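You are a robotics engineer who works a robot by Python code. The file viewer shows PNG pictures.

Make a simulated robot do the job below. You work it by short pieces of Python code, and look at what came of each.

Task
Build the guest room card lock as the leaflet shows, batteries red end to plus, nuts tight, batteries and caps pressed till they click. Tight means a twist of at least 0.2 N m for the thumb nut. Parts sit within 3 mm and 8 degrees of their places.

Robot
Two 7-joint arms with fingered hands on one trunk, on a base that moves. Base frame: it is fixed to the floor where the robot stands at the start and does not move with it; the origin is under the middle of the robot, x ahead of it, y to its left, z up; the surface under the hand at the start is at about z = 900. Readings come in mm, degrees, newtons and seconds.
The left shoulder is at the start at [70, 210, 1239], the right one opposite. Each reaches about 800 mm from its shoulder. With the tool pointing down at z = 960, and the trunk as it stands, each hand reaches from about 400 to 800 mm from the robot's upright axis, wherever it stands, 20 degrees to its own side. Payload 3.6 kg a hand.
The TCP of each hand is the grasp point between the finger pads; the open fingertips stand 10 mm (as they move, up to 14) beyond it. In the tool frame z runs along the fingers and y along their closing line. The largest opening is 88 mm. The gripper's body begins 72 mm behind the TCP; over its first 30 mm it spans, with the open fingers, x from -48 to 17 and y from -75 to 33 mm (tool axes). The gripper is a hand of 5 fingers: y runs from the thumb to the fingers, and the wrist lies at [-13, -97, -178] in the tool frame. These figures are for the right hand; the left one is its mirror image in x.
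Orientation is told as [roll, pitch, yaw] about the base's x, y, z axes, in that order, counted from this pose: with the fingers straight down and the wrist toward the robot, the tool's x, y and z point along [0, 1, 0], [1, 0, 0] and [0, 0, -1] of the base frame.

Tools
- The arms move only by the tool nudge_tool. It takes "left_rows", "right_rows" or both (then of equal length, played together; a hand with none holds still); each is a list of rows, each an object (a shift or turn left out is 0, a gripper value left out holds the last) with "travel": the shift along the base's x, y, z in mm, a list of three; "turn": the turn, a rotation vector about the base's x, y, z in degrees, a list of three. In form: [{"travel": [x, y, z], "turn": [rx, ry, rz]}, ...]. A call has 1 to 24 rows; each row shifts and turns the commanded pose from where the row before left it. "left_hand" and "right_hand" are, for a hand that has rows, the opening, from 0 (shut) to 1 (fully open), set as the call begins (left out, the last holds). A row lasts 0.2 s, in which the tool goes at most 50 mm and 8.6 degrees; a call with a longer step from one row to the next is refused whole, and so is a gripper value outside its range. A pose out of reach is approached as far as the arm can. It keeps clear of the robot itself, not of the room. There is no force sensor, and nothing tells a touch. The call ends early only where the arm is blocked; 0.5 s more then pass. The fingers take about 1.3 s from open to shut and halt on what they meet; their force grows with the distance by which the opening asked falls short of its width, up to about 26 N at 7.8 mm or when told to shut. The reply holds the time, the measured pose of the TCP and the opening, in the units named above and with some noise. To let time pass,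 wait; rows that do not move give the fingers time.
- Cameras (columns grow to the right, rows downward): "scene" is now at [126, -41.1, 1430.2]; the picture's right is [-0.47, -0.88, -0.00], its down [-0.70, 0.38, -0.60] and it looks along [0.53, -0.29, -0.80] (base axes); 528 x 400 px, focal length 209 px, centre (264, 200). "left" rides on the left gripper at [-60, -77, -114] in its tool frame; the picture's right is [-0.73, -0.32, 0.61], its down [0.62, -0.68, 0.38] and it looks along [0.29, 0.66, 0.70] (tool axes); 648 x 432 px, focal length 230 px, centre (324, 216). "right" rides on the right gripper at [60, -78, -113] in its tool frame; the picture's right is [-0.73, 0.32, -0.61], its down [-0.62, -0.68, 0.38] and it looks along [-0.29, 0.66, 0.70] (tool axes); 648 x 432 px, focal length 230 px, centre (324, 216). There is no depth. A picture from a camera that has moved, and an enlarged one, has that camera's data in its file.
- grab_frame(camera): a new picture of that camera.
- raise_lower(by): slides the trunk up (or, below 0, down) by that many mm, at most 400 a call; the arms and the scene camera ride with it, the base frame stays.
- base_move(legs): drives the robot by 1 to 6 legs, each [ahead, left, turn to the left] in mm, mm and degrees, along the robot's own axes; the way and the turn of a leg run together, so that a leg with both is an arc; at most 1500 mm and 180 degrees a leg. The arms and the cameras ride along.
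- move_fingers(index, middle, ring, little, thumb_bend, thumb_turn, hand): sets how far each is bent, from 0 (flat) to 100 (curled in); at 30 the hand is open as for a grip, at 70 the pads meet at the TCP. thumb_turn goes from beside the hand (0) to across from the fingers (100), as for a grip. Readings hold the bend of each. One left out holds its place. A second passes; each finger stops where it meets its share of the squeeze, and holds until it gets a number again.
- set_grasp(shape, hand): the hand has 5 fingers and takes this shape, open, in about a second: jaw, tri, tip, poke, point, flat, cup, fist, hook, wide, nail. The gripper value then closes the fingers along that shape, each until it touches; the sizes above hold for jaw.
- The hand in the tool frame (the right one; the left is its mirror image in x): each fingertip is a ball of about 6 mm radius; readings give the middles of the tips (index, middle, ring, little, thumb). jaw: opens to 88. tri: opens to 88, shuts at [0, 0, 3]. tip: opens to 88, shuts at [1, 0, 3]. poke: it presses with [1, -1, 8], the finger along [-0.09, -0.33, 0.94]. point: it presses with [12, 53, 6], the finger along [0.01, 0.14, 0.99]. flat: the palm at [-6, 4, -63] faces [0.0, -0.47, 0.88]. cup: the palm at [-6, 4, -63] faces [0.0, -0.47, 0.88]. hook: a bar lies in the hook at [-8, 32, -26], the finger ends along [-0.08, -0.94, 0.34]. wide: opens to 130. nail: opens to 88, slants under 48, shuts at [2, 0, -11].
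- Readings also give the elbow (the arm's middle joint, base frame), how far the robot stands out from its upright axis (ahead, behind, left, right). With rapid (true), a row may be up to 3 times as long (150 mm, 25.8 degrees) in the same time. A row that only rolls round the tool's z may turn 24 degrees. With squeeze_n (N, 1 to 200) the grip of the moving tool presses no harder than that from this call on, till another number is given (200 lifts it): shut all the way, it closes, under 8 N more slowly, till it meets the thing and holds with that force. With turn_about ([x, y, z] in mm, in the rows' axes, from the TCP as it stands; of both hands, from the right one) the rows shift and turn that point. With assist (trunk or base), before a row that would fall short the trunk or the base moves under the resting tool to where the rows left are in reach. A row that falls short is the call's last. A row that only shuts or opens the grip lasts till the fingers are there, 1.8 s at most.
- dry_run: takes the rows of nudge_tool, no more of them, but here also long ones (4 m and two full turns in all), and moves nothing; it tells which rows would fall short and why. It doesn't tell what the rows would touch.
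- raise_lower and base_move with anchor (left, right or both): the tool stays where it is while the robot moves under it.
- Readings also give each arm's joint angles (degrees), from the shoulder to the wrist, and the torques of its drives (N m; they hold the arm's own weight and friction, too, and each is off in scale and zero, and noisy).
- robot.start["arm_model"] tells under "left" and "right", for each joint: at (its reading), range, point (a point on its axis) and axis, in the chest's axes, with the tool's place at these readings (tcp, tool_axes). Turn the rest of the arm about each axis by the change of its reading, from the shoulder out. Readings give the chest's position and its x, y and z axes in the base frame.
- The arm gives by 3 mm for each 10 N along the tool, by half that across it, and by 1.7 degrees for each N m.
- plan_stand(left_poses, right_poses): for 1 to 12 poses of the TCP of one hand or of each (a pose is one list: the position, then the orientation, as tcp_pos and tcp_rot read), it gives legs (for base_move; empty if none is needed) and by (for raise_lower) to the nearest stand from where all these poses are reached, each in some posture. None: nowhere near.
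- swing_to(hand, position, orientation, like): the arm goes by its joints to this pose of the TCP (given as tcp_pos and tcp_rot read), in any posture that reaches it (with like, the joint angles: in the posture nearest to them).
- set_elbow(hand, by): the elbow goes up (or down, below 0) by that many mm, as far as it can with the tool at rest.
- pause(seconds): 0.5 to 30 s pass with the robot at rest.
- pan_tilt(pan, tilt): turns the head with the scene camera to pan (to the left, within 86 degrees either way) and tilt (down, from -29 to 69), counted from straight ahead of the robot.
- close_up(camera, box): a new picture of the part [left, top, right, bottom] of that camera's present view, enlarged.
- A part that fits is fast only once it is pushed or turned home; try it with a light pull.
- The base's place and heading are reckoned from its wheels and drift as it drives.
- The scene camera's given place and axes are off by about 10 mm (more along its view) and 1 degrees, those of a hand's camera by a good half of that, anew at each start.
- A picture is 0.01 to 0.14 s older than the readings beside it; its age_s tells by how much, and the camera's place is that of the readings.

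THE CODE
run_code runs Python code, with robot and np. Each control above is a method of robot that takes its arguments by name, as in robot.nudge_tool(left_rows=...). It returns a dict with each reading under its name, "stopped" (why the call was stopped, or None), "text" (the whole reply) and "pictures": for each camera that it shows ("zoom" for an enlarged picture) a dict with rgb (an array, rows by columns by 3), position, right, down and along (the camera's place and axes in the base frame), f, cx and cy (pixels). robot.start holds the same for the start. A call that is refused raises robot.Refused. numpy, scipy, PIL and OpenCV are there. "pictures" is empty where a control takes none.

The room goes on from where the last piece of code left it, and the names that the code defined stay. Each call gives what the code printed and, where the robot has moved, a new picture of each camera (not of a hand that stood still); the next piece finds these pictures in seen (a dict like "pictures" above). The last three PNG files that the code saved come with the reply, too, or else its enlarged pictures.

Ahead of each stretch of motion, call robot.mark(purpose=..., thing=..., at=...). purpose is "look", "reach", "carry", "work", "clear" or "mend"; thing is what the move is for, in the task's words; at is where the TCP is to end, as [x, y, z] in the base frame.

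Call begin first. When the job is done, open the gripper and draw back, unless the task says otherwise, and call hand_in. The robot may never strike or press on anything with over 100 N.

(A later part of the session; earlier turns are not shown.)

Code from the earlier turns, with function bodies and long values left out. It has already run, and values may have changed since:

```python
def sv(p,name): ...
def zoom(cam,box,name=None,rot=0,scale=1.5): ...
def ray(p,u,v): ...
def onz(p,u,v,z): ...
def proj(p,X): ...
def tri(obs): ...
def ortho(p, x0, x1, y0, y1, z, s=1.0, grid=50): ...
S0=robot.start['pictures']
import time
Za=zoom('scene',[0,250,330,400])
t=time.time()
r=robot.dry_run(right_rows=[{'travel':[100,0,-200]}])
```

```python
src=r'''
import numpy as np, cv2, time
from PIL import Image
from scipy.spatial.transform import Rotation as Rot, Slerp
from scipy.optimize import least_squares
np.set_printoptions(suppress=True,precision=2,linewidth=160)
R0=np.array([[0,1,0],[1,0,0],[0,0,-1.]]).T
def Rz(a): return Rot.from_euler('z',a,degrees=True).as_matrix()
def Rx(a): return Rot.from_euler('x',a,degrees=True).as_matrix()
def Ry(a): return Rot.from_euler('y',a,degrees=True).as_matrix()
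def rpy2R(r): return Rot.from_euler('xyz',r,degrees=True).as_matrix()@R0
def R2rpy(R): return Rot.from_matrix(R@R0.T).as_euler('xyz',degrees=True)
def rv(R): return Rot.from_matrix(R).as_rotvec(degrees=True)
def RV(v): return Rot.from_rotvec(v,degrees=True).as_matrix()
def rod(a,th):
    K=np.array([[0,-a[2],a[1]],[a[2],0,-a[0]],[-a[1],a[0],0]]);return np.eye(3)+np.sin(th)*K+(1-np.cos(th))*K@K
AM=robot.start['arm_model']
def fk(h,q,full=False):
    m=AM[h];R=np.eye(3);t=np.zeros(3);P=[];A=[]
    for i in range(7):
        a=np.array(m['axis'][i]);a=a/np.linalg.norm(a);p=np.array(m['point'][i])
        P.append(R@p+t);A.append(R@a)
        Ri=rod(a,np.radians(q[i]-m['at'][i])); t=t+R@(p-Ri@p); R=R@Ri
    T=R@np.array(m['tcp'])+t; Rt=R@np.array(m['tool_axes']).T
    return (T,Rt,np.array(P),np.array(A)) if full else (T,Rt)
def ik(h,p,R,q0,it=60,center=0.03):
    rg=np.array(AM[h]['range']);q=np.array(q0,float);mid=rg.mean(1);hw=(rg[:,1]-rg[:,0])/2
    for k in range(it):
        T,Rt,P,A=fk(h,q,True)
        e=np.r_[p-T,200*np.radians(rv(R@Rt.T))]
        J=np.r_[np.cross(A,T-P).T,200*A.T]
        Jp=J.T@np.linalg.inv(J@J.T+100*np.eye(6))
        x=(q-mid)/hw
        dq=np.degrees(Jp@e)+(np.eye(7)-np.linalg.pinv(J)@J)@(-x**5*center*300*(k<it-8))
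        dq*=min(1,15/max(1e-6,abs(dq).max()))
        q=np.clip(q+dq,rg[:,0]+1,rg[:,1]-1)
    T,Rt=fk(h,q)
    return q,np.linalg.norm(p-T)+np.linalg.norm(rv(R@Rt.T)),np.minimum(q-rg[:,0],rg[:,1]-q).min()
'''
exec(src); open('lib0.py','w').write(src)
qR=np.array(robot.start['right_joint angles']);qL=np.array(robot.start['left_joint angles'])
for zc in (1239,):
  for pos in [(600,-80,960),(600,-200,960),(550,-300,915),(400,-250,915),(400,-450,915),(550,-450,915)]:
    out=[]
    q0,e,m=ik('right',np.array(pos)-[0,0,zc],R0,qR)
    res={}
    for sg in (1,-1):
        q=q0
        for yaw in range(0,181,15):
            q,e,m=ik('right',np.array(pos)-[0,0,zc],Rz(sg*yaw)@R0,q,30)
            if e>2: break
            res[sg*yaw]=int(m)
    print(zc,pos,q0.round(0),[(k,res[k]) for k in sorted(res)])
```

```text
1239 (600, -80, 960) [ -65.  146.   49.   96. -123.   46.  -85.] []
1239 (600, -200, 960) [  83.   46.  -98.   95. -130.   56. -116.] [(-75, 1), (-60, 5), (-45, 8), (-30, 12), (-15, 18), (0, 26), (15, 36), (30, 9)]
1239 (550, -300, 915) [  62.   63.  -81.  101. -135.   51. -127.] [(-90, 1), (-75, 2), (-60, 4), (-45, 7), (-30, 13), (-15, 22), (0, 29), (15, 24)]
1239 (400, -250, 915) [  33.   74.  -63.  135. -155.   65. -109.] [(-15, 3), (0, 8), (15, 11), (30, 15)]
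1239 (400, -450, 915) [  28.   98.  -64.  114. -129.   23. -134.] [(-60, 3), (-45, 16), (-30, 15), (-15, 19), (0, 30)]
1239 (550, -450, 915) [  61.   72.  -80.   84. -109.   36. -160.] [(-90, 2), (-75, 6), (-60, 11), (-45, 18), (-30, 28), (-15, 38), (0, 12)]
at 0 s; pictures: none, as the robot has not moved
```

```python
src=r'''
def ik(h,p,R,q0,it=60,center=1.0):
    rg=np.array(AM[h]['range']);q=np.array(q0,float);mid=rg.mean(1);hw=(rg[:,1]-rg[:,0])/2
    for k in range(it):
        T,Rt,P,A=fk(h,q,True)
        e=np.r_[p-T,200*np.radians(rv(R@Rt.T))]
        J=np.r_[np.cross(A,T-P).T,200*A.T]
        x=(q-mid)/hw
        W=np.ones(7)
        for rep in range(2):
            Jw=J*W
            dq=np.degrees(W*(Jw.T@np.linalg.solve(Jw@Jw.T+25*np.eye(6),e)))
            bad=((q<=rg[:,0]+1.01)&(dq<0))|((q>=rg[:,1]-1.01)&(dq>0))
            if not bad.any(): break
            W=W*np.where(bad,0.01,1)
        if k<it-6 and center:
            n=np.linalg.svd(J)[2][-1]
            g=-(x**7/hw)@n*600*center
            dq+=n*np.clip(g,-3,3)
        dq*=min(1,15/max(1e-6,abs(dq).max()))
        q=np.clip(q+dq,rg[:,0]+1,rg[:,1]-1)
    T,Rt=fk(h,q)
    return q,np.linalg.norm(p-T)+np.linalg.norm(rv(R@Rt.T)),np.minimum(q-rg[:,0],rg[:,1]-q).min()
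'''
exec(src); open('lib0.py','a').write(src)
for zc in (1239,1340):
  for pos in [(600,0,960),(600,-100,960),(600,-200,960),(550,-300,915),(400,-100,915),(400,-250,915),(400,-450,915),(550,-450,915)]:
    q0,e,m=ik('right',np.array(pos)-[0,0,zc],R0,qR)
    res={}
    for sg in (1,-1):
        q=q0
        for yaw in range(0,181,15):
            q,e,m=ik('right',np.array(pos)-[0,0,zc],Rz(sg*yaw)@R0,q,25)
            if e>2: break
            res[sg*yaw]=int(m)
    print(zc,pos,q0.round(0),' '.join('%d:%d'%(k,res[k]) for k in sorted(res)))
```

```text
1239 (600, 0, 960) [ -65.  146.   49.  107. -131.   38.  -78.] 
1239 (600, -100, 960) [ -65.  146.   43.  104. -128.   37.  -83.] 
1239 (600, -200, 960) [  71.   46.  -82.   95. -134.   62. -123.] -90:1 -75:5 -60:8 -45:9 -30:10 -15:14 0:21 15:32 30:7
1239 (550, -300, 915) [  46.   60.  -59.  101. -137.   57. -135.] -105:2 -90:5 -75:6 -60:7 -45:6 -30:8 -15:16 0:25 15:18
1239 (400, -100, 915) [  97.   32. -132.  133. -151.   74.  -59.] -180:8 -165:6 -150:5 -135:5 -120:4 -105:4 -90:4 -75:4 -60:4 -45:3 -30:3 -15:6 0:8 15:8 30:10 45:15 60:19 75:1
1239 (400, -250, 915) [  27.   73.  -56.  135. -155.   65. -111.] -180:3 -165:2 -150:1 -135:1 -120:1 -105:1 -90:1 -75:1 -60:1 -45:1 -30:1 -15:2 0:8 15:11 30:15 45:1
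1239 (400, -450, 915) [  39.   98.  -73.  114. -128.   24. -137.] -75:1 -60:4 -45:16 -30:16 -15:20 0:30 15:11 30:21 45:19 60:15 75:10 90:4 105:1
1239 (550, -450, 915) [  48.   70.  -61.   84. -112.   41. -163.] -120:1 -105:3 -90:5 -75:5 -60:7 -45:15 -30:25 -15:35 0:9
1340 (600, 0, 960) [ -65.  146.   39.  110. -154.   34.  -55.] 
1340 (600, -100, 960) [  65.   28.  -89.   82. -147.   58. -109.] -75:3 -60:7 -45:9 -30:12 -15:17 0:19 15:27 30:29
1340 (600, -200, 960) [  55.   41.  -75.   85. -146.   55. -124.] -90:2 -75:6 -60:8 -45:9 -30:12 -15:16 0:19 15:32 30:7
1340 (550, -300, 915) [  38.   53.  -62.   88. -146.   45. -133.] -120:1 -105:4 -90:6 -75:7 -60:6 -45:9 -30:7 -15:9 0:18 15:20
1340 (400, -100, 915) [  85.   25. -139.  119. -163.   69.  -50.] -180:9 -165:7 -150:5 -135:5 -120:5 -105:4 -90:4 -75:3 -60:2 -45:1 -30:2 -15:5 0:1
1340 (400, -250, 915) [ -17.   37.   -9.  121. -163.   64. -151.] 
1340 (400, -450, 915) [  31.   85.  -76.  101. -155.   17. -115.] -180:1 -165:1 -150:3 -135:4 -120:4 -105:4 -90:3 -75:2 -60:6 -45:2 -30:1 -15:1 0:10 15:1
1340 (550, -450, 915) [  50.   63.  -80.   70. -110.   24. -163.] -120:2 -105:6 -90:8 -75:12 -60:18 -45:18 -30:20 -15:30 0:10
at 0 s; pictures: none, as the robot has not moved
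```

```python
src=r'''
def _ax(h):
    m=AM[h];A=np.array(m['axis']);A=A/np.linalg.norm(A,axis=1)[:,None];return A,np.array(m['point']),np.array(m['at'])
def sp1(w,u,v):
    u=u-w*(w@u);v=v-w*(w@v);return np.arctan2(w@np.cross(u,v),u@v)
def sp2(w1,w2,u,v):
    c=w1@w2;al=(c*(w2@u)-w1@v)/(c*c-1);be=(c*(w1@v)-w2@u)/(c*c-1);x=np.cross(w1,w2)
    g2=(u@u-al*al-be*be-2*al*be*c)/(x@x)
    if g2<0: return []
    out=[]
    for g in (np.sqrt(g2),-np.sqrt(g2)):
        z=al*w1+be*w2+g*x; out.append((sp1(w1,z,v),sp1(w2,u,z)))
    return out
def allik(h,p,R,step=6):
    A,P,at=_ax(h);m=AM[h];rg=np.array(m['range']);S=P[1];W0=P[5]
    Rd=R@np.array(m['tool_axes']); U,_,Vt=np.linalg.svd(Rd);Rd=U@Vt
    W=p+Rd@(W0-np.array(m['tcp'])); D=np.linalg.norm(W-S)
    q4s=np.arange(rg[3,0],rg[3,1]+.1,2.);ds=np.array([np.linalg.norm(P[3]+rod(A[3],np.radians(q-at[3]))@(W0-P[3])-S) for q in q4s])
    k=ds.argmax()
    if D>ds[k] or D<ds[-1]: return np.zeros((0,8))
    q4=np.interp(-D,-ds[k:],q4s[k:]);R4=rod(A[3],np.radians(q4-at[3]));w4=P[3]+R4@(W0-P[3])-S
    out=[]
    for q3 in np.arange(-144,145,step):
        R3=rod(A[2],np.radians(q3-at[2]));u=R3@w4
        for t1,t2 in sp2(A[0],A[1],u,(W-S)*np.linalg.norm(u)/D):
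            Rw=(rod(A[0],t1)@rod(A[1],t2)@R3@R4).T@Rd
            for t5,t6 in sp2(A[4],A[5],A[6],Rw@A[6]):
                R7=(rod(A[4],t5)@rod(A[5],t6)).T@Rw
                t7=sp1(A[6],A[5],R7@A[5])
                q=np.array([at[0]+np.degrees(t1),at[1]+np.degrees(t2),q3,q4,at[4]+np.degrees(t5),at[5]+np.degrees(t6),at[6]+np.degrees(t7)])
                q=(q+180)%360-180
                mg=np.minimum(q-rg[:,0],rg[:,1]-q).min()
                if mg>0: out.append(np.r_[q,mg])
    return np.array(out).reshape(-1,8)
'''
exec(src); open('lib0.py','a').write(src)
for zc in (1239,):
  for pos in [(600,0,960),(600,-100,960),(600,-200,960),(550,-300,915),(400,-100,915),(400,-250,915),(400,-450,915),(550,-450,915)]:
    print(zc,pos)
    rows={1:[], -1:[]}
    for yaw in range(-150,181,30):
        s=allik('right',np.array(pos)-[0,0,zc],Rz(yaw)@R0,8)
        s=s[s[:,0]>-30] 
        for b in (1,-1):
            t=s[s[:,5]*b>0]
            rows[b].append('%d:%s'%(yaw,int(t[:,7].max()) if len(t) else '-'))
            if yaw==0 and len(t): print('   ',t[t[:,7].argmax()].round(0))
    for b in rows: print('  ',b,' '.join(rows[b]))
```

```text
1239 (600, 0, 960)
    [  97.   11. -120.   82. -120.   55.  -91.   26.]
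    [  97.   11. -120.   82.   60.  -55.   89.   26.]
   1 -150:- -120:- -90:- -60:3 -30:14 0:26 30:35 60:17 90:27 120:- 150:- 180:-
   -1 -150:- -120:- -90:- -60:3 -30:14 0:26 30:35 60:42 90:24 120:- 150:- 180:-
1239 (600, -100, 960)
    [  98.   27. -120.   92. -125.   52.  -96.   27.]
    [  98.   27. -120.   92.   55.  -52.   84.   27.]
   1 -150:- -120:- -90:- -60:7 -30:15 0:27 30:29 60:25 90:25 120:- 150:- 180:-
   -1 -150:- -120:- -90:- -60:7 -30:15 0:27 30:39 60:41 90:23 120:- 150:- 180:-
1239 (600, -200, 960)
    [  92.   44. -112.   95. -127.   50. -110.   31.]
    [  92.   44. -112.   95.   53.  -50.   70.   31.]
   1 -150:- -120:- -90:1 -60:9 -30:18 0:30 30:12 60:36 90:19 120:- 150:- 180:-
   -1 -150:- -120:- -90:1 -60:9 -30:18 0:30 30:43 60:37 90:16 120:- 150:- 180:-
1239 (550, -300, 915)
    [  86.   61. -112.  101. -134.   42. -116.   30.]
    [  80.   62. -104.  101.   46.  -44.   61.   37.]
   1 -150:- -120:3 -90:3 -60:10 -30:19 0:30 30:10 60:37 90:19 120:- 150:- 180:-
   -1 -150:- -120:0 -90:3 -60:10 -30:19 0:36 30:47 60:37 90:16 120:- 150:- 180:-
1239 (400, -100, 915)
    [ 101.   29. -136.  133. -150.   71.  -55.   10.]
    [ 101.   29. -136.  133.   30.  -71.  125.   10.]
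   1 -150:3 -120:3 -90:3 -60:3 -30:3 0:9 30:12 60:19 90:30 120:28 150:18 180:9
   -1 -150:3 -120:1 -90:- -60:1 -30:3 0:9 30:12 60:19 90:30 120:28 150:18 180:9
1239 (400, -250, 915)
    [  27.   73.  -56.  135. -155.   66. -111.    9.]
    [  99.   70. -136.  135.   21.  -56.   93.    9.]
   1 -150:2 -120:1 -90:0 -60:- -30:3 0:8 30:15 60:22 90:33 120:19 150:9 180:3
   -1 -150:2 -120:- -90:- -60:- -30:3 0:8 30:15 60:25 90:33 120:19 150:9 180:3
1239 (400, -450, 915)
    [  56.   97.  -88.  114. -126.   26. -140.   30.]
    [  82.   98. -112.  114.   55.  -29.   35.   30.]
   1 -150:12 -120:9 -90:- -60:8 -30:16 0:30 30:41 60:30 90:12 120:1 150:0 180:9
   -1 -150:12 -120:9 -90:6 -60:11 -30:23 0:30 30:41 60:30 90:12 120:1 150:0 180:9
1239 (550, -450, 915)
    [ 91.  -3. 120.  84. 127.  60.  79.  20.]
    [ 74.  72. -96.  84.  73. -33.  22.  48.]
   1 -150:- -120:18 -90:11 -60:18 -30:32 0:19 30:40 60:20 90:- 120:- 150:- 180:-
   -1 -150:- -120:15 -90:10 -60:18 -30:33 0:48 30:42 60:18 90:- 120:- 150:- 180:-
at 0 s; pictures: none, as the robot has not moved
```

```python
def orth(M):
    U,_,Vt=np.linalg.svd(np.array(M,float));return U@Vt
CAMT={'left':(np.array([-60,-77,-114.]),orth(np.array([[-0.73,-0.32,0.61],[0.62,-0.68,0.38],[0.29,0.66,0.70]]).T)),
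      'right':(np.array([60,-78,-113.]),orth(np.array([[-0.73,0.32,-0.61],[-0.62,-0.68,0.38],[-0.29,0.66,0.70]]).T))}
def campose(h,C,T,roll,px=(450,216)):
    d=np.array(T,float)-C;d/=np.linalg.norm(d)
    dt=CAMT[h][1]@np.array([(px[0]-324)/230,(px[1]-216)/230,1]);dt/=np.linalg.norm(dt)
    r=np.cross(d,[0,0,1]);r/=np.linalg.norm(r);Bw=np.array([r,np.cross(d,r),d]).T
    rt=CAMT[h][1][:,0];rt=rt-dt*(dt@rt);rt/=np.linalg.norm(rt);Bt=np.array([rt,np.cross(dt,rt),dt]).T
    R=Bw@Rz(roll)@Bt.T
    return C-R@CAMT[h][0],R
fist=np.array([[x,y,z] for x in(-23,48) for y in(-44,35) for z in(-109,-10)])
T=np.array([590,-100,965.])
for az,el,D in[(75,22,260),(85,25,260)]:
  C=T+D*np.array([-np.cos(np.radians(az))*np.cos(np.radians(el)),np.sin(np.radians(az))*np.cos(np.radians(el)),np.sin(np.radians(el))])
  print(C)
  for roll in range(-90,181,30):
    p,R=campose('left',C,T,roll)
    F=fist@R.T+p; W=p+R@[13,-97,-178]
    s=allik('left',p-[0,0,1239],R,8)
    b=s[s[:,7].argmax()] if len(s) else None
    print(roll,p.round(0),R2rpy(R).round(0),'fist min',F.min(0).round(0),'maxx',F[:,0].max().round(0),'W',W.round(0),None if b is None else (b.round(0),(fk('left',b[:7],True)[2][3]+[0,0,1239]).round(0)))
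```

```text
[ 527.61  132.85 1062.4 ]
-90 [524.  35. 949.] [-77.  45.   1.] fist min [461.  39. 893.] maxx 580.0 W [ 471.  210. 1036.] (array([  68.,   45.,  -96.,   94.,  -66.,   19., -104.,   50.]), array([ 286.,  408., 1146.]))
-60 [561.  47. 944.] [-68.  19.  -5.] fist min [509.  44. 895.] maxx 623.0 W [ 502.  222. 1028.] (array([ 52.,  41., -72.,  84., 107., -27.,  41.,  54.]), array([ 272.,  390., 1093.]))
-30 [598.  50. 958.] [-56.  -7. -15.] fist min [552.  38. 919.] maxx 660.0 W [ 536.  228. 1035.] (array([ 51.,  35., -64.,  75., 116., -30.,  -0.,  48.]), array([ 283.,  368., 1083.]))
0 [624.  45. 987.] [-38. -28. -32.] fist min [576.  24. 947.] maxx 683.0 W [ 562.  226. 1058.] (array([ 69.,  35., -88.,  69., -16.,  27., 120.,  52.]), array([ 318.,  363., 1143.]))
30 [ 632.   32. 1023.] [ -8. -42. -61.] fist min [574.   7. 996.] maxx 686.0 W [ 575.  216. 1089.] (array([ 77.,  33., -96.,  68.,   0.,  31.,  82.,  50.]), array([ 332.,  356., 1174.]))
60 [ 621.   15. 1057.] [ 29. -40. -97.] fist min [ 552.  -10. 1027.] maxx 665.0 W [ 570.  202. 1120.] (array([ 80.,  34., -96.,  73.,  -1.,  34.,  57.,  47.]), array([ 334.,  360., 1189.]))
90 [ 593.   -1. 1079.] [  55.  -23. -123.] fist min [ 499.  -24. 1049.] maxx 641.0 W [ 549.  186. 1143.] (array([ 82.,  36., -96.,  82.,  -7.,  35.,  35.,  46.]), array([ 329.,  371., 1201.]))
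120 [ 556.  -13. 1083.] [  71.   -0. -138.] fist min [ 456.  -41. 1064.] maxx 593.0 W [ 518.  174. 1152.] (array([ 83.,  39., -96.,  91., -17.,  33.,  15.,  48.]), array([ 321.,  384., 1205.]))
150 [ 520.  -17. 1069.] [  82.   25. -147.] fist min [ 415.  -43. 1035.] maxx 554.0 W [ 484.  169. 1144.] (array([ 82.,  42., -96., 100., -32.,  31.,  -2.,  44.]), array([ 311.,  397., 1200.]))
180 [ 494.  -12. 1040.] [  92.   52. -152.] fist min [392. -29. 997.] maxx 530.0 W [ 458.  171. 1122.] (array([  84.,   44., -104.,  105.,  -39.,   26.,  -26.,   39.]), array([ 305.,  405., 1207.]))
[ 569.46  134.74 1074.88]
-90 [549.  45. 957.] [-73.  46.  -6.] fist min [490.  43. 902.] maxx 621.0 W [ 527.  222. 1054.] (array([  72.,   40.,  -96.,   80.,  -48.,   35., -126.,   46.]), array([ 308.,  386., 1157.]))
-60 [587.  50. 952.] [-65.  20. -14.] fist min [541.  39. 903.] maxx 663.0 W [ 560.  229. 1045.] (array([ 59.,  33., -72.,  68., 120., -43.,  23.,  38.]), array([ 305.,  357., 1106.]))
-30 [624.  47. 966.] [-53.  -5. -25.] fist min [580.  28. 930.] maxx 703.0 W [ 594.  228. 1053.] (array([ 59.,  26., -64.,  55., 124., -48., -14.,  33.]), array([ 321.,  322., 1103.]))
0 [648.  36. 994.] [-36. -26. -43.] fist min [604.  11. 957.] maxx 722.0 W [ 620.  220. 1074.] (array([  78.,   22., -104.,   45.,   -1.,   47.,  113.,   34.]), array([ 356.,  300., 1173.]))
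30 [ 655.   20. 1029.] [ -7. -39. -72.] fist min [ 614.   -5. 1005.] maxx 709.0 W [ 630.  207. 1105.] (array([  81.,   20., -104.,   43.,    3.,   53.,   84.,   28.]), array([ 362.,  289., 1188.]))
60 [ 641.    3. 1062.] [  27.  -37. -106.] fist min [ 580.  -17. 1034.] maxx 693.0 W [ 623.  192. 1135.] (array([  85.,   22., -104.,   51.,    3.,   54.,   58.,   27.]), array([ 361.,  301., 1207.]))
90 [ 611.   -9. 1084.] [  53.  -21. -132.] fist min [ 525.  -36. 1056.] maxx 664.0 W [ 600.  179. 1158.] (array([  88.,   27., -104.,   64.,   -1.,   53.,   33.,   28.]), array([ 354.,  324., 1224.]))
120 [ 572.  -15. 1088.] [  69.    1. -148.] fist min [ 484.  -41. 1070.] maxx 613.0 W [ 567.  173. 1166.] (array([  95.,   31., -112.,   76.,    1.,   50.,    3.,   31.]), array([ 346.,  344., 1251.]))
150 [ 536.  -11. 1074.] [  79.   26. -158.] fist min [ 442.  -30. 1040.] maxx 576.0 W [ 533.  173. 1159.] (array([  95.,   35., -112.,   87.,  -10.,   46.,  -20.,   35.]), array([ 334.,  367., 1250.]))
180 [ 511.   -0. 1046.] [  87.   53. -166.] fist min [ 423.   -8. 1005.] maxx 551.0 W [ 508.  181. 1137.] (array([  87.,   40., -104.,   93.,  -31.,   43.,  -36.,   38.]), array([ 319.,  389., 1218.]))
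at 0 s; pictures: none, as the robot has not moved
```

```python
src=r'''
ST={}
LOG=[]
def upd(r):
    for k,v in r.items():
        if k not in('pictures','text'): ST[k]=v
    if r.get('stopped'): print('STOPPED:',r['stopped'])
    return r
def tcp(h='right'): return np.array(ST[h+'_tcp_pos'],float),rpy2R(ST[h+'_tcp_rot'])
def base(): return np.array(ST['robot x, y, heading'],float)
def r2b(p):
    b=base();return Rz(b[2])@np.array(p,float)+[b[0],b[1],0]
def b2r(p):
    b=base();return Rz(-b[2])@(np.array(p,float)-[b[0],b[1],0])
def show(h='right'):
    print('t=%.1f'%ST['clock'],h,ST[h+'_tcp_pos'],ST[h+'_tcp_rot'],'w',ST[h+'_gripper_width'],'q',ST[h+'_joint angles'],'base',ST['robot x, y, heading'],'chest z',ST['chest position'][2])
def shot(cam):
    p=dict(robot.grab_frame(camera=cam)['pictures'][cam]);p['cam']=cam;p['st']=dict(ST);return p
def cu(cam,box):
    p=dict(robot.close_up(camera=cam,box=[float(b) for b in box])['pictures']['zoom']);p['cam']=cam;p['st']=dict(ST);return p
'''
exec(src); open('lib0.py','a').write(src)
upd(robot.start)
# sharp tiles of the present views for calibration
def tiles(cam,n=3):
    W,H=(528,400) if cam=='scene' else (648,432)
    return [cu(cam,[W*i/n,H*j/n,W*(i+1)/n,H*(j+1)/n]) for j in range(n) for i in range(n)]
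def mosaic(cam,n=3):
    ts=tiles(cam,n);p0=shot(cam)
    H,W=p0['rgb'].shape[:2]
    out=np.zeros((H*n,W*n,3),np.uint8);P=dict(p0);P['f']=p0['f']*n;P['cx']=p0['cx']*n;P['cy']=p0['cy']*n
    for k,t in enumerate(ts):
        s=P['f']/t['f'];j,i=divmod(k,n)
        M=np.array([[s,0,P['cx']-s*t['cx']+0.5*s-0.5-i*W],[0,s,P['cy']-s*t['cy']+0.5*s-0.5-j*H]])
        out[j*H:(j+1)*H,i*W:(i+1)*W]=cv2.warpAffine(np.asarray(t['rgb']).astype(np.uint8),M,(W,H),flags=cv2.INTER_CUBIC,borderMode=cv2.BORDER_REPLICATE)
    P['rgb']=out;return P
t=time.time()
V=[{c:mosaic(c) for c in('scene','left','right')}]
print(time.time()-t)
tt=tiles('right');print([(t['f'],t['cx'],t['cy']) for t in tt])
robot.mark(purpose='reach',thing='spindle',at=[420,-548,980])
a,l,_=Rz(-10.2)@[28,50,0]
r=upd(robot.base_move(legs=[[float(a),float(l),-20.6]]));print(r['text'])
r=upd(robot.pan_tilt(pan=-5,tilt=48))
sv(V[0]['right'],'a.png')
```

```text
13.716272592544556
[(689.4, 972.0, 648.0), (689.4, 324.0, 648.0), (689.4, -324.0, 648.0), (689.4, 972.0, 216.0), (689.4, 324.0, 216.0), (689.4, -324.0, 216.0), (689.4, 972.0, -216.0), (689.4, 324.0, -216.0), (689.4, -324.0, -216.0)]
clock: 1.7
left_tcp_pos: [439.1, -72.4, 1147.2]
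left_tcp_rot: [0.1, 0.0, -20.9]
left_gripper_width: 87.6
left_shape: jaw
left_bend: [30.0, 30.0, 30.0, 30.0, 30.0, 97.0]
left_fingertips: [[-5.5, 48.1, 1.8], [8.8, 50.2, 3.7], [22.4, 50.6, -0.1], [36.2, 48.3, -16.9], [-0.2, -49.1, 0.9]]
left_joint angles: [129.6, 28.4, -109.0, 131.4, 79.7, -75.2, 104.0]
left_joint torques: [10.29, -0.22, 3.71, -2.46, -0.57, -0.03, -0.1]
left_elbow: [438.2, 243.4, 1411.9]
right_tcp_pos: [259.0, -402.2, 1208.5]
right_tcp_rot: [0.1, 0.1, -21.0]
right_gripper_width: 87.9
right_shape: jaw
right_bend: [30.0, 30.0, 30.0, 30.0, 30.0, 97.0]
right_fingertips: [[4.9, 48.8, 2.4], [-8.3, 49.8, 3.1], [-23.0, 50.0, -0.1], [-37.1, 47.5, -15.7], [0.6, -50.1, 0.6]]
right_joint angles: [47.0, 109.1, -18.1, 136.7, -82.0, 71.3, -139.3]
right_joint torques: [2.89, 8.31, 3.28, -4.22, -0.4, -0.4, 0.03]
right_elbow: [-114.1, -439.9, 1320.3]
trunk travel left (down, up): [-775.0, 165.0]
robot x, y, heading: [43.3, 38.1, -21.3]
stands out: [472.0, 267.0, 397.0, 581.0]
chest position: [44.7, 35.7, 1238.4]
chest axes: [[0.9336, -0.3583, -0.0008], [0.3583, 0.9336, 0.0012], [0.0003, -0.0014, 1.0]]
head pan, tilt: [-28.3, 52.7]
at 3 s; pictures: scene, right, left, a.png
```

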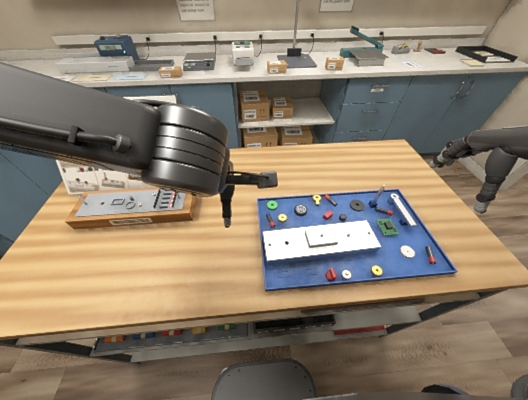

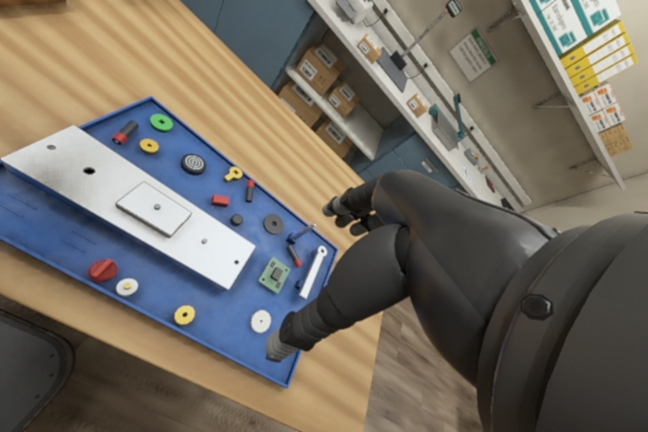

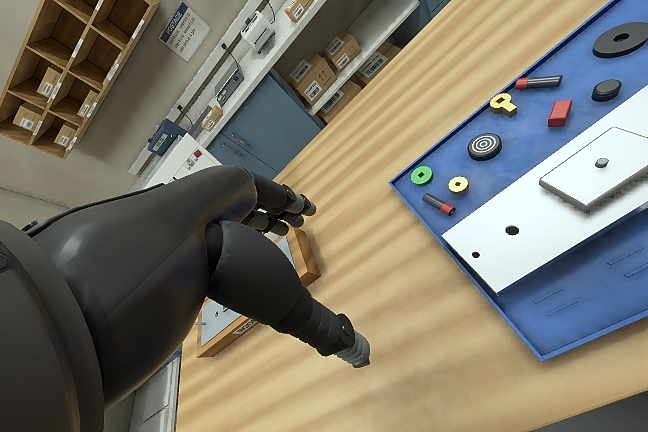

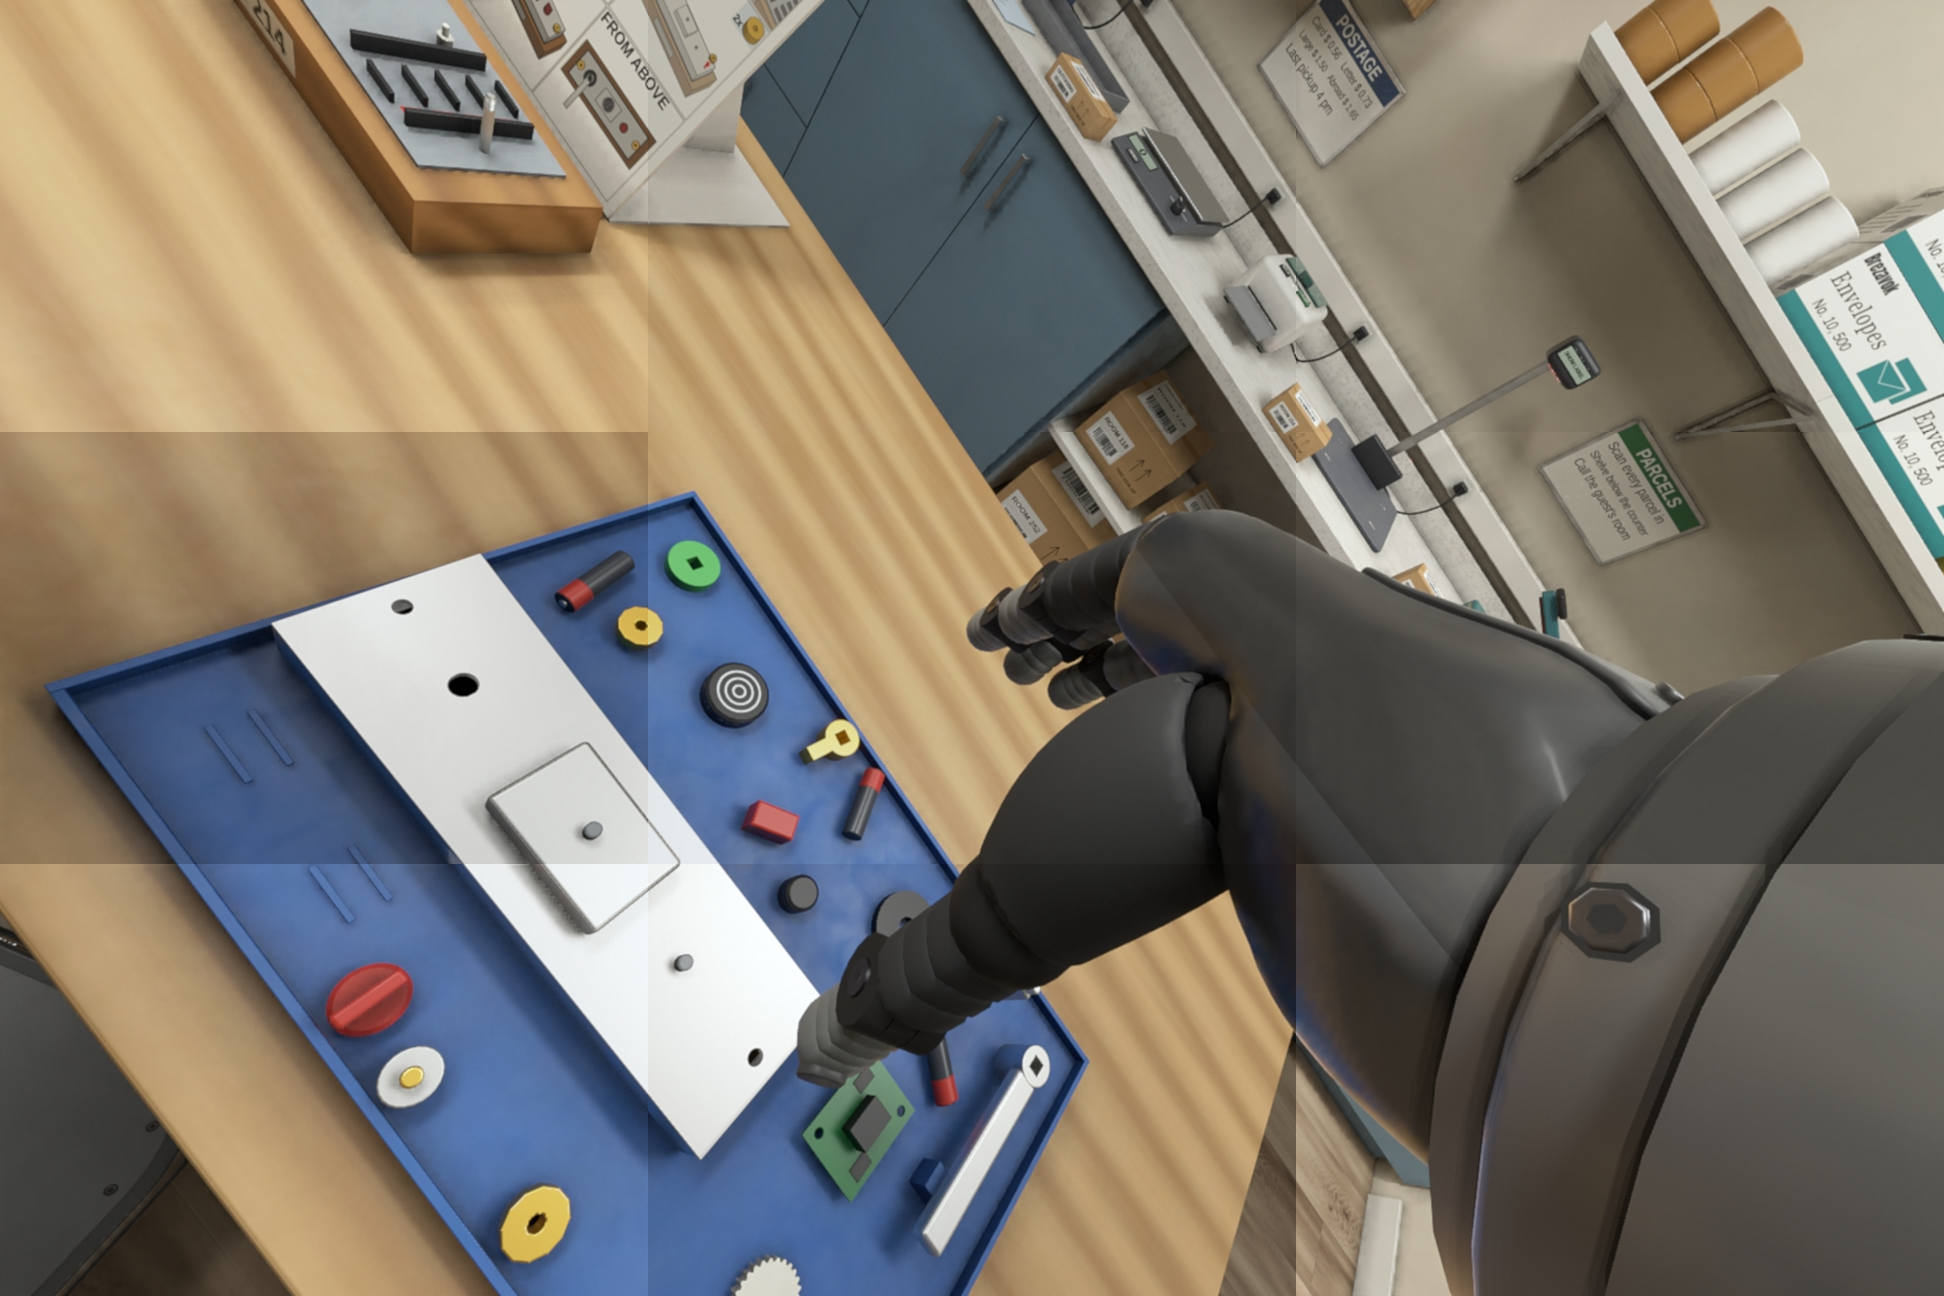

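```python
V.append({c:mosaic(c) for c in('scene','left','right')})
src=r'''
def heading():
    a=np.array(ST['chest axes'])[0]; 
    return base()[2]
def Rr2b(R): return Rz(base()[2])@R
def chestT(p,R):
    C=np.array(ST['chest axes']);c=np.array(ST['chest position'])
    if abs(np.degrees(np.arctan2(C[1,0],C[0,0]))-base()[2])>abs(np.degrees(np.arctan2(C[0,1],C[0,0]))-base()[2]): C=C.T
    C=orth(C)
    return C.T@(np.array(p)-c),C.T@R
'''
exec(src); open('lib0.py','a').write(src)
T=np.array([590,-100,965.]);az,el,D=72,22,350
C=T+D*np.array([-np.cos(np.radians(az))*np.cos(np.radians(el)),np.sin(np.radians(az))*np.cos(np.radians(el)),np.sin(np.radians(el))])
pL,RL=campose('left',C,T,40)
F=fist@RL.T+pL;print(pL,R2rpy(RL),F.min(0),F.max(0))
s=allik('left',pL-[0,0,1239],RL,8);b=s[s[:,7].argmax()];print(b)
q0=np.array(ST['left_joint angles'])
for t in np.linspace(0,1,9):
    p,R=fk('left',q0+(b[:7]-q0)*t);print((p+[0,0,1239]).round(0),R2rpy(R).round(0))
qLobs=b[:7]
```

```text
[ 598.01  108.3  1069.06] [  4.45 -43.06 -70.53] [ 533.38   81.56 1044.99] [ 647.81  224.1  1175.07]
[ 81.06  50.   -96.    84.18  -1.78  31.44  77.41  49.56]
[ 405.   42. 1147.] [-0. -0.  0.]
[ 450.   -2. 1160.] [-13.  -5.  -7.]
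[ 494.  -27. 1178.] [-22. -13. -13.]
[ 534.  -34. 1194.] [-28. -22. -18.]
[ 567.  -24. 1199.] [-29. -32. -23.]
[ 592.   -3. 1191.] [-25. -40. -31.]
[ 606.   27. 1166.] [-17. -46. -42.]
[ 609.   64. 1124.] [ -5. -47. -57.]
[ 598.  108. 1069.] [  4. -43. -71.]
at 3 s; pictures: 091_zoom.png, 092_zoom.png, 093_zoom.png
```

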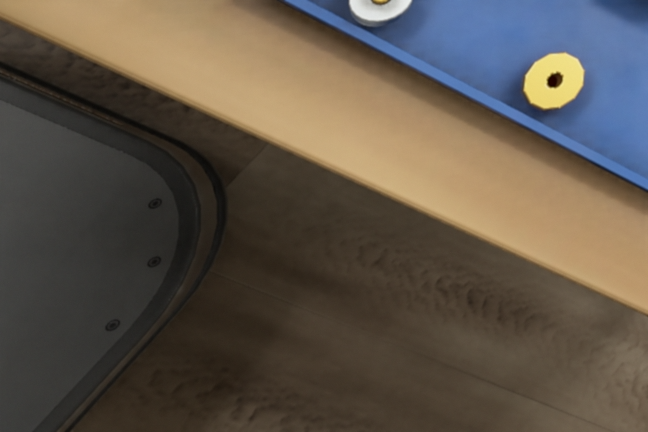

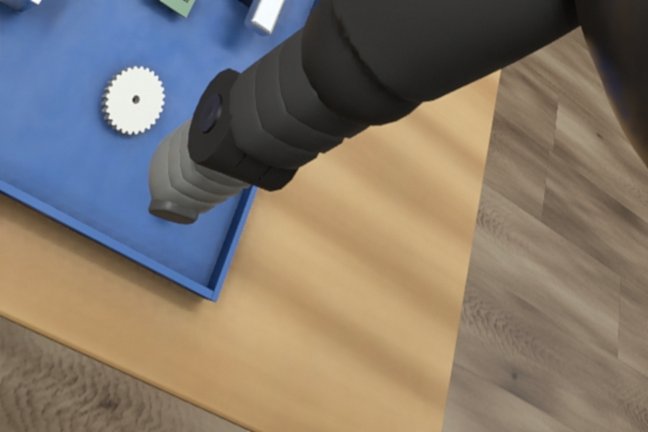

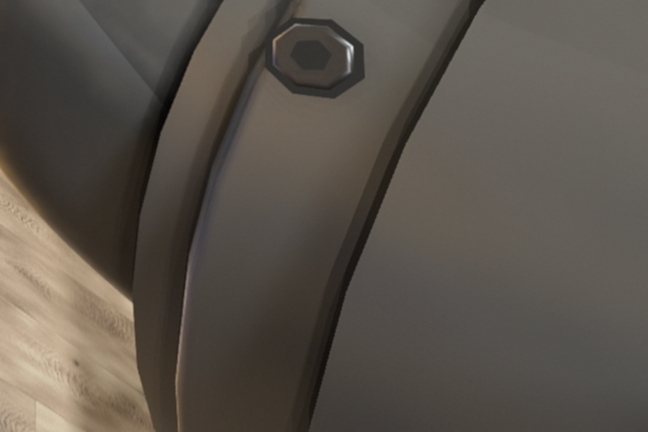

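```python
def L(x): return [float(v) for v in x]
pb=r2b(pL)
robot.mark(purpose='look',thing='card lock and leaflet',at=L(pb))
r=upd(robot.swing_to(hand='left',position=L(pb),orientation=L(R2rpy(Rr2b(RL))),like=L(qLobs)));show('left')
r=upd(robot.set_grasp(shape='fist',hand='left'));show('left')
V.append({c:mosaic(c) for c in('scene','left')})
zoom('scene',[0,90,210,250],'a.png',0,1.8)
```

```text
t=6.2 left [639.0, -78.1, 1069.0] [4.0, -42.9, -91.7] w 87.6 q [80.4, 50.5, -95.2, 85.3, -2.9, 31.2, 78.1] base [43.3, 38.1, -21.3] chest z 1242.1
t=7.8 left [639.1, -78.3, 1069.0] [4.0, -42.9, -91.7] w 0.1 q [80.4, 50.5, -95.2, 85.3, -2.9, 31.2, 78.1] base [43.3, 38.1, -21.3] chest z 1242.1
at 8 s; pictures: scene, left, a.png
```

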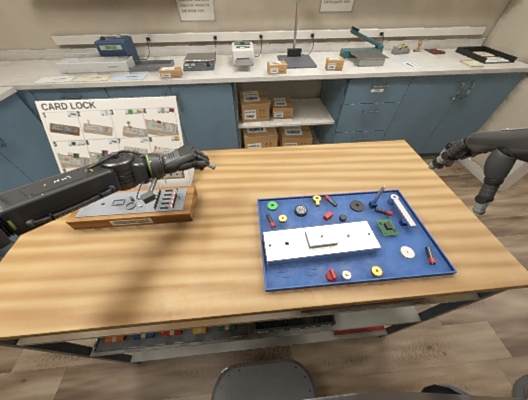

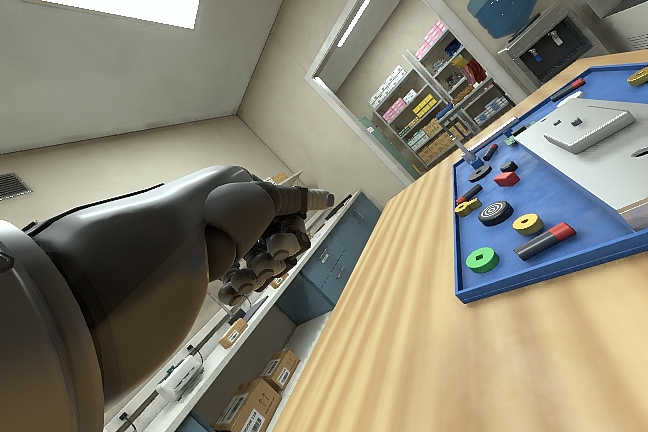

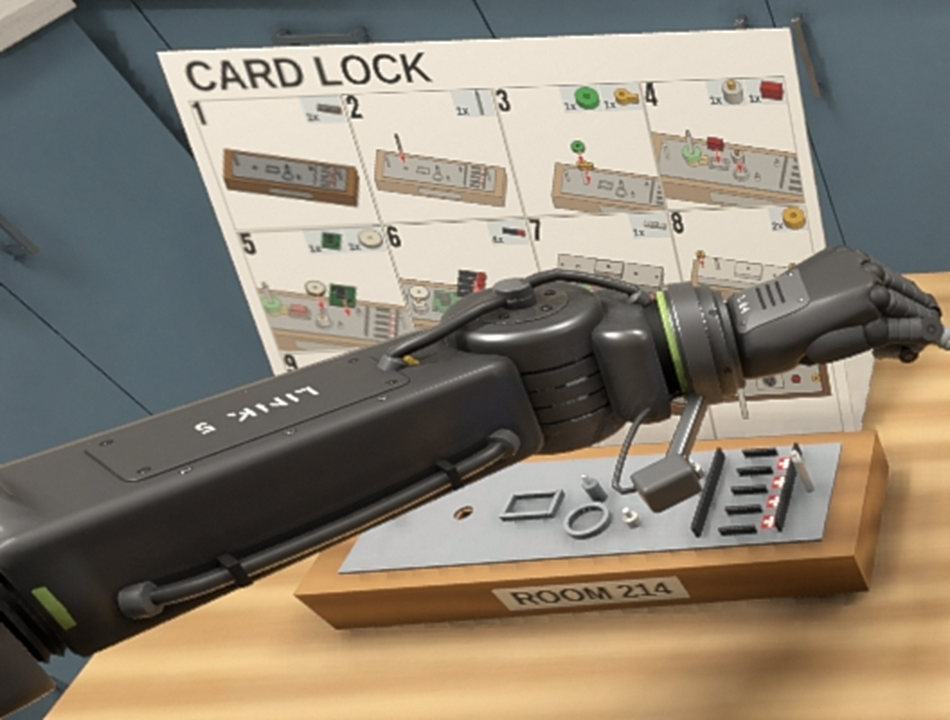

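```python
src=r'''
def base_pic(cam): return shot(cam)
def box_at(p0,X,half):
    uv=proj(p0,X);d=(np.array(X)-p0['position'])@p0['along'];H,W=p0['rgb'].shape[:2]
    hh=max(half*p0['f']/d,H/12);hw=hh*W/H
    u=np.clip(uv[0],hw,W-hw);v=np.clip(uv[1],hh,H-hh)
    return [u-hw,v-hh,u+hw,v+hh]
def look(cam,X,half=30):
    p0=shot(cam);return cu(cam,box_at(p0,X,half))
def ticks(im,step=50,s=1.0):
    im=np.ascontiguousarray(np.asarray(im).astype(np.uint8)).copy()
    if s!=1: im=cv2.resize(im,None,fx=s,fy=s,interpolation=cv2.INTER_CUBIC)
    return im
def sheet(ims,name='a.png',cols=None):
    ims=[np.asarray(i['rgb'] if isinstance(i,dict) else i).astype(np.uint8) for i in ims]
    cols=cols or len(ims);H=max(i.shape[0] for i in ims);W=max(i.shape[1] for i in ims)
    rows=-(-len(ims)//cols);out=np.zeros((H*rows,W*cols,3),np.uint8)
    for k,i in enumerate(ims):
        r,c=divmod(k,cols);out[r*H:r*H+i.shape[0],c*W:c*W+i.shape[1]]=i
    Image.fromarray(out).save(name)
'''
exec(src); open('lib0.py','a').write(src)
X=np.array([420,-548,945.])
A=[look(c,X,60) for c in('right','scene','left')]
sheet(A)
```

```text
at 8 s; pictures: a.png
```

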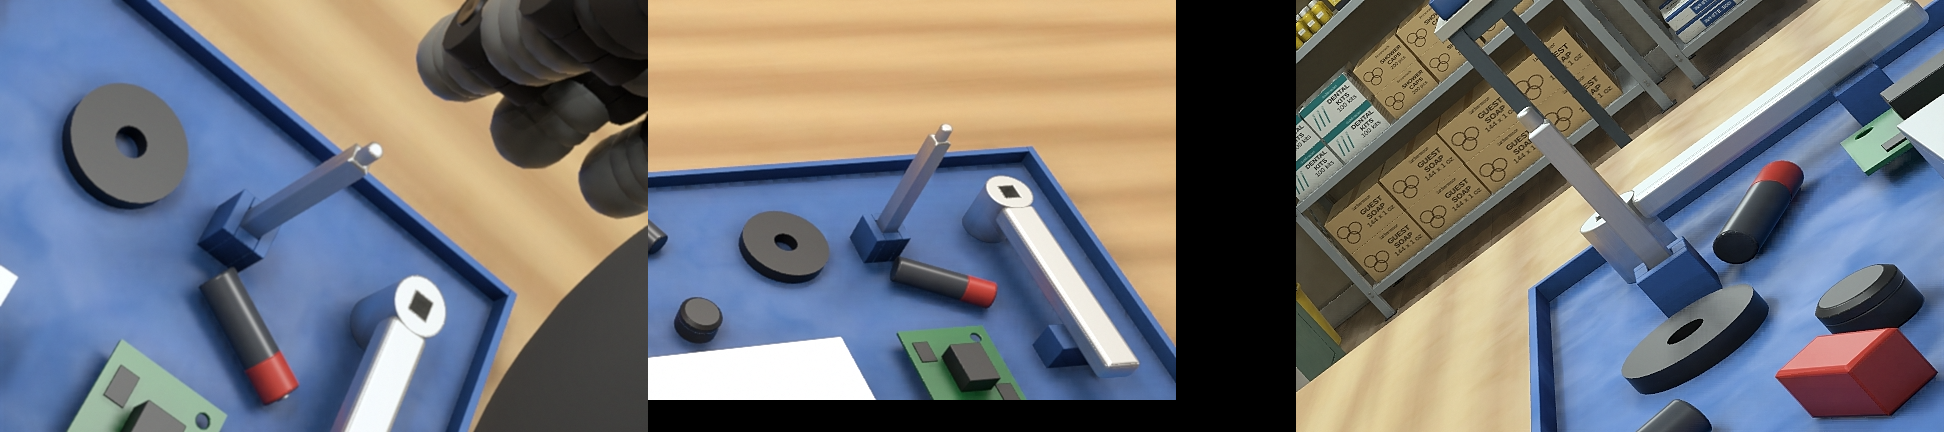

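```python
X,e=tri([(A[0],375,150),(A[1],298,127),(A[2],228,113)]);print(X,e,b2r(X))
print(tri([(A[0],130,142),(A[1],786-648,241),(A[2],1685-1296,331)]))
print(tri([(A[0],420,305),(A[1],1009-648,191)]))
print(tri([(A[0],516,293),(A[1],1032-648,147),(A[2],1529-1296,289)]))
sheet([ortho(A[0],380,460,-590,-510,917,6,10),ortho(A[1],380,460,-590,-510,917,6,10),ortho(A[0],380,460,-660,-580,930,6,10)])
Xr=b2r(X)
for yaw in(-20,0,30):
    s=allik('right',Xr+[0,0,60]-np.array([0,0,1242]),Rz(yaw)@R0,8);s=s[(s[:,5]<0)&(s[:,2]<0)];b=s[s[:,7].argmax()];print(yaw,b)
q0=np.array(ST['right_joint angles'])
for t in np.linspace(0,1,11):
    p,R=fk('right',q0+(b[:7]-q0)*t);print((p+[0,0,1239]).round(0),R2rpy(R).round(0))
```

```text
[ 420.88 -535.87 1000.98] [4.63, 3.85, 2.36] [ 560.28 -397.6  1000.98]
(array([ 442.38, -489.24,  913.91]), [4.8, 4.45, 2.23])
(array([ 393.62, -582.43,  959.07]), [1.77, 1.77])
(array([ 434.47, -668.04,  915.88]), [4.65, 4.5, 1.84])
-20 [ 113.2    68.8  -120.     99.49   65.19  -58.18   59.59   22.82]
0 [ 107.08   72.41 -112.     95.91   77.38  -50.32   29.31   30.68]
30 [ 105.93   70.6  -112.     84.04  110.24  -48.99  -23.9    32.01]
[ 353. -330. 1209.] [-0. -0.  0.]
[ 365. -267. 1227.] [35.  7. -5.]
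[ 389. -233. 1281.] [70. 20. -5.]
[ 430. -244. 1341.] [107.  34.   3.]
[ 486. -292. 1377.] [153.  43.  24.]
[ 547. -356. 1367.] [-160.   39.   49.]
[ 597. -412. 1314.] [-121.   25.   62.]
[ 625. -445. 1234.] [-89.   9.  63.]
[ 623. -449. 1151.] [-59.  -2.  55.]
[ 598. -430. 1087.] [-28.  -6.  43.]
[ 560. -398. 1058.] [ 0.  0. 30.]
at 8 s; pictures: a.png
```

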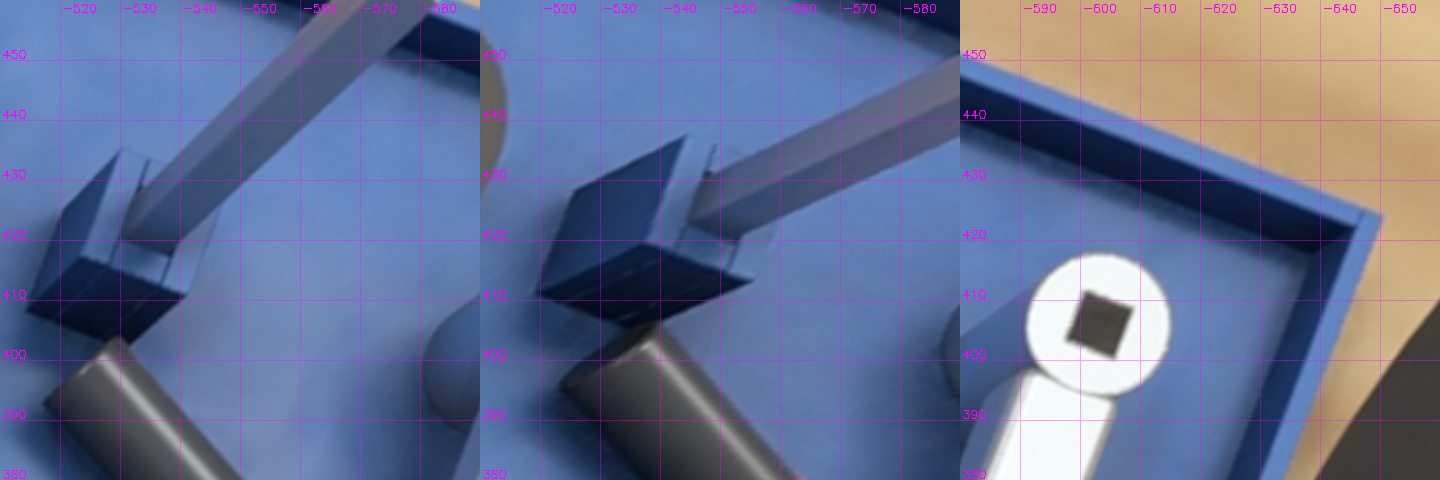

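```python
pr=Xr+[-25,0,110]
s=allik('right',pr-np.array([0,0,1242]),Rz(30)@R0,8);s=s[(s[:,5]<0)&(s[:,2]<0)&(s[:,2]>-100)];b=s[s[:,7].argmax()];print(b)
robot.mark(purpose='reach',thing='spindle',at=L(X-[0,0,25]))
try:
    r=upd(robot.swing_to(hand='right',position=L(r2b(pr)),orientation=L(R2rpy(Rr2b(Rz(30)@R0))),like=L(b[:7])));show()
except robot.Refused as e: print(e)
```

```text
[101.54  75.84 -96.    89.93 103.91 -59.8  -18.42  21.2 ]
t=12.2 right [397.5, -527.2, 1109.9] [-0.1, 0.1, 8.8] w 87.9 q [97.8, 77.6, -90.2, 92.2, 102.1, -61.6, -17.2] base [43.3, 38.1, -21.3] chest z 1238.9
at 12 s; pictures: scene, right
```

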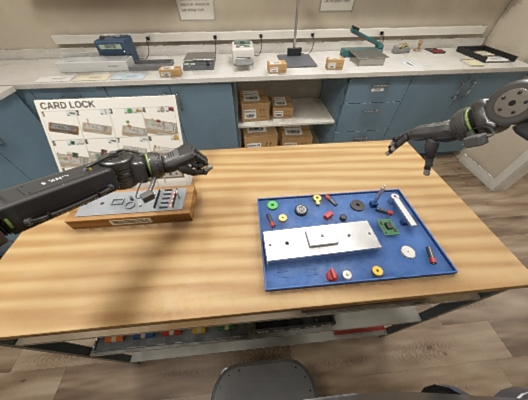

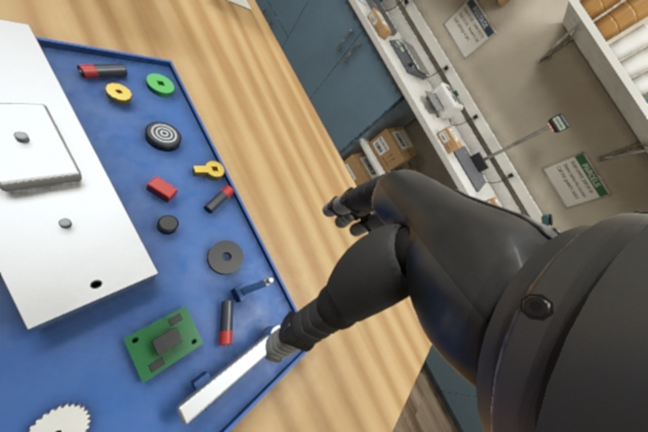

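```python
src=r'''
CMD={}
def setcmd(h='right'): CMD[h]=tcp(h)
def mkrows(p0,R0_,wps,vmax=42,wmax=7.5,nmin=1):
    rows=[];p,R=p0,R0_
    for w in wps:
        p1=np.array(w[0],float);R1=R if w[1] is None else w[1]
        v=w[2] if len(w)>2 and w[2] else vmax
        d=p1-p;rot=rv(R1@R.T)
        pure=np.linalg.norm(d)<0.01 and np.linalg.norm(np.cross(rot,R[:,2]))<0.02*np.linalg.norm(rot)
        n=int(max(nmin,np.ceil(np.linalg.norm(d)/v-1e-6),np.ceil(np.linalg.norm(rot)/(w[3] if len(w)>3 else wmax)-1e-6)))
        for i in range(n): rows.append({'travel':[round(float(x),3) for x in d/n],'turn':[round(float(x),4) for x in rot/n]})
        p,R=p1,R1
    return rows,p,R
def go(wps,h='right',op=None,sq=None,quiet=False,**kw):
    p0,Ra=CMD[h]
    rows,p,R=mkrows(p0,Ra,wps,**kw)
    k=0
    while k<len(rows):
        a={h+'_rows':rows[k:k+24]}
        if op is not None and k==0: a[h+'_hand']=float(op)
        if sq is not None and k==0: a['squeeze_n']=float(sq)
        r=upd(robot.nudge_tool(**a));k+=24
        if r.get('stopped'):
            print(r['text'][:600]);setcmd(h);show(h);return r
    CMD[h]=(p,R)
    pm,Rm=tcp(h)
    if not quiet: print('t=%.1f'%ST['clock'],'pos',pm,'err',pm-p,'rot',ST[h+'_tcp_rot'],'rerr',rv(Rm@R.T),'w',ST[h+'_gripper_width'],'q',np.round(ST[h+'_joint angles']).astype(int))
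    return r
def rel(d,h='right',turn=None,v=None,**kw):
    p,R=CMD[h];return go([(p+np.array(d,float),R if turn is None else RV(turn)@R,v)],h=h,**kw)
def grip(op,sq=None,h='right'):
    a={h+'_rows':[{'travel':[0,0,0]}],h+'_hand':float(op)}
    if sq is not None: a['squeeze_n']=float(sq)
    r=upd(robot.nudge_tool(**a));print('grip w',ST[h+'_gripper_width'],'tips',ST[h+'_fingertips'],'err',tcp(h)[0]-CMD[h][0]);return r
def Y(a): return Rz(a)@R0
'''
exec(src); open('lib0.py','a').write(src)
V.append({c:mosaic(c) for c in('right',)})
CMD['right']=(r2b(pr),Rr2b(Rz(30)@R0))
r=upd(robot.set_grasp(shape='tip',hand='right'));print(ST['right_fingertips'],ST['right_bend'])
r=go([([421,-536,1040],Y(-21))],op=0.4);print(ST['right_fingertips'],ST['right_bend'])
V.append({c:mosaic(c) for c in('right','left','scene')})
X=np.array([421,-536,1010.])
A=[look(c,X,60) for c in('right','scene','left')]
sheet(A)
```

```text
[[0.2, 47.9, 2.5], [-6.7, -3.1, -35.1], [-20.2, -6.2, -42.8], [-30.2, -6.4, -47.5], [0.6, -50.1, 0.6]] [31.0, 90.0, 92.0, 93.0, 33.0, 97.0]
t=14.5 pos [ 419.9 -535.4 1041.1] err [-1.1  0.6  1.1] rot [0.2, 0.1, -21.0] rerr [ 0.22  0.02 -0.  ] w 32.4 q [ 92  75 -95  98  73 -53  30]
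[[0.6, 18.6, 2.8], [-8.3, -2.5, -40.0], [-20.8, -5.8, -47.4], [-29.9, -6.7, -52.0], [-0.3, -23.3, 1.3]] [58.0, 93.0, 96.0, 96.0, 55.0, 100.0]
at 15 s; pictures: scene, right, a.png
```

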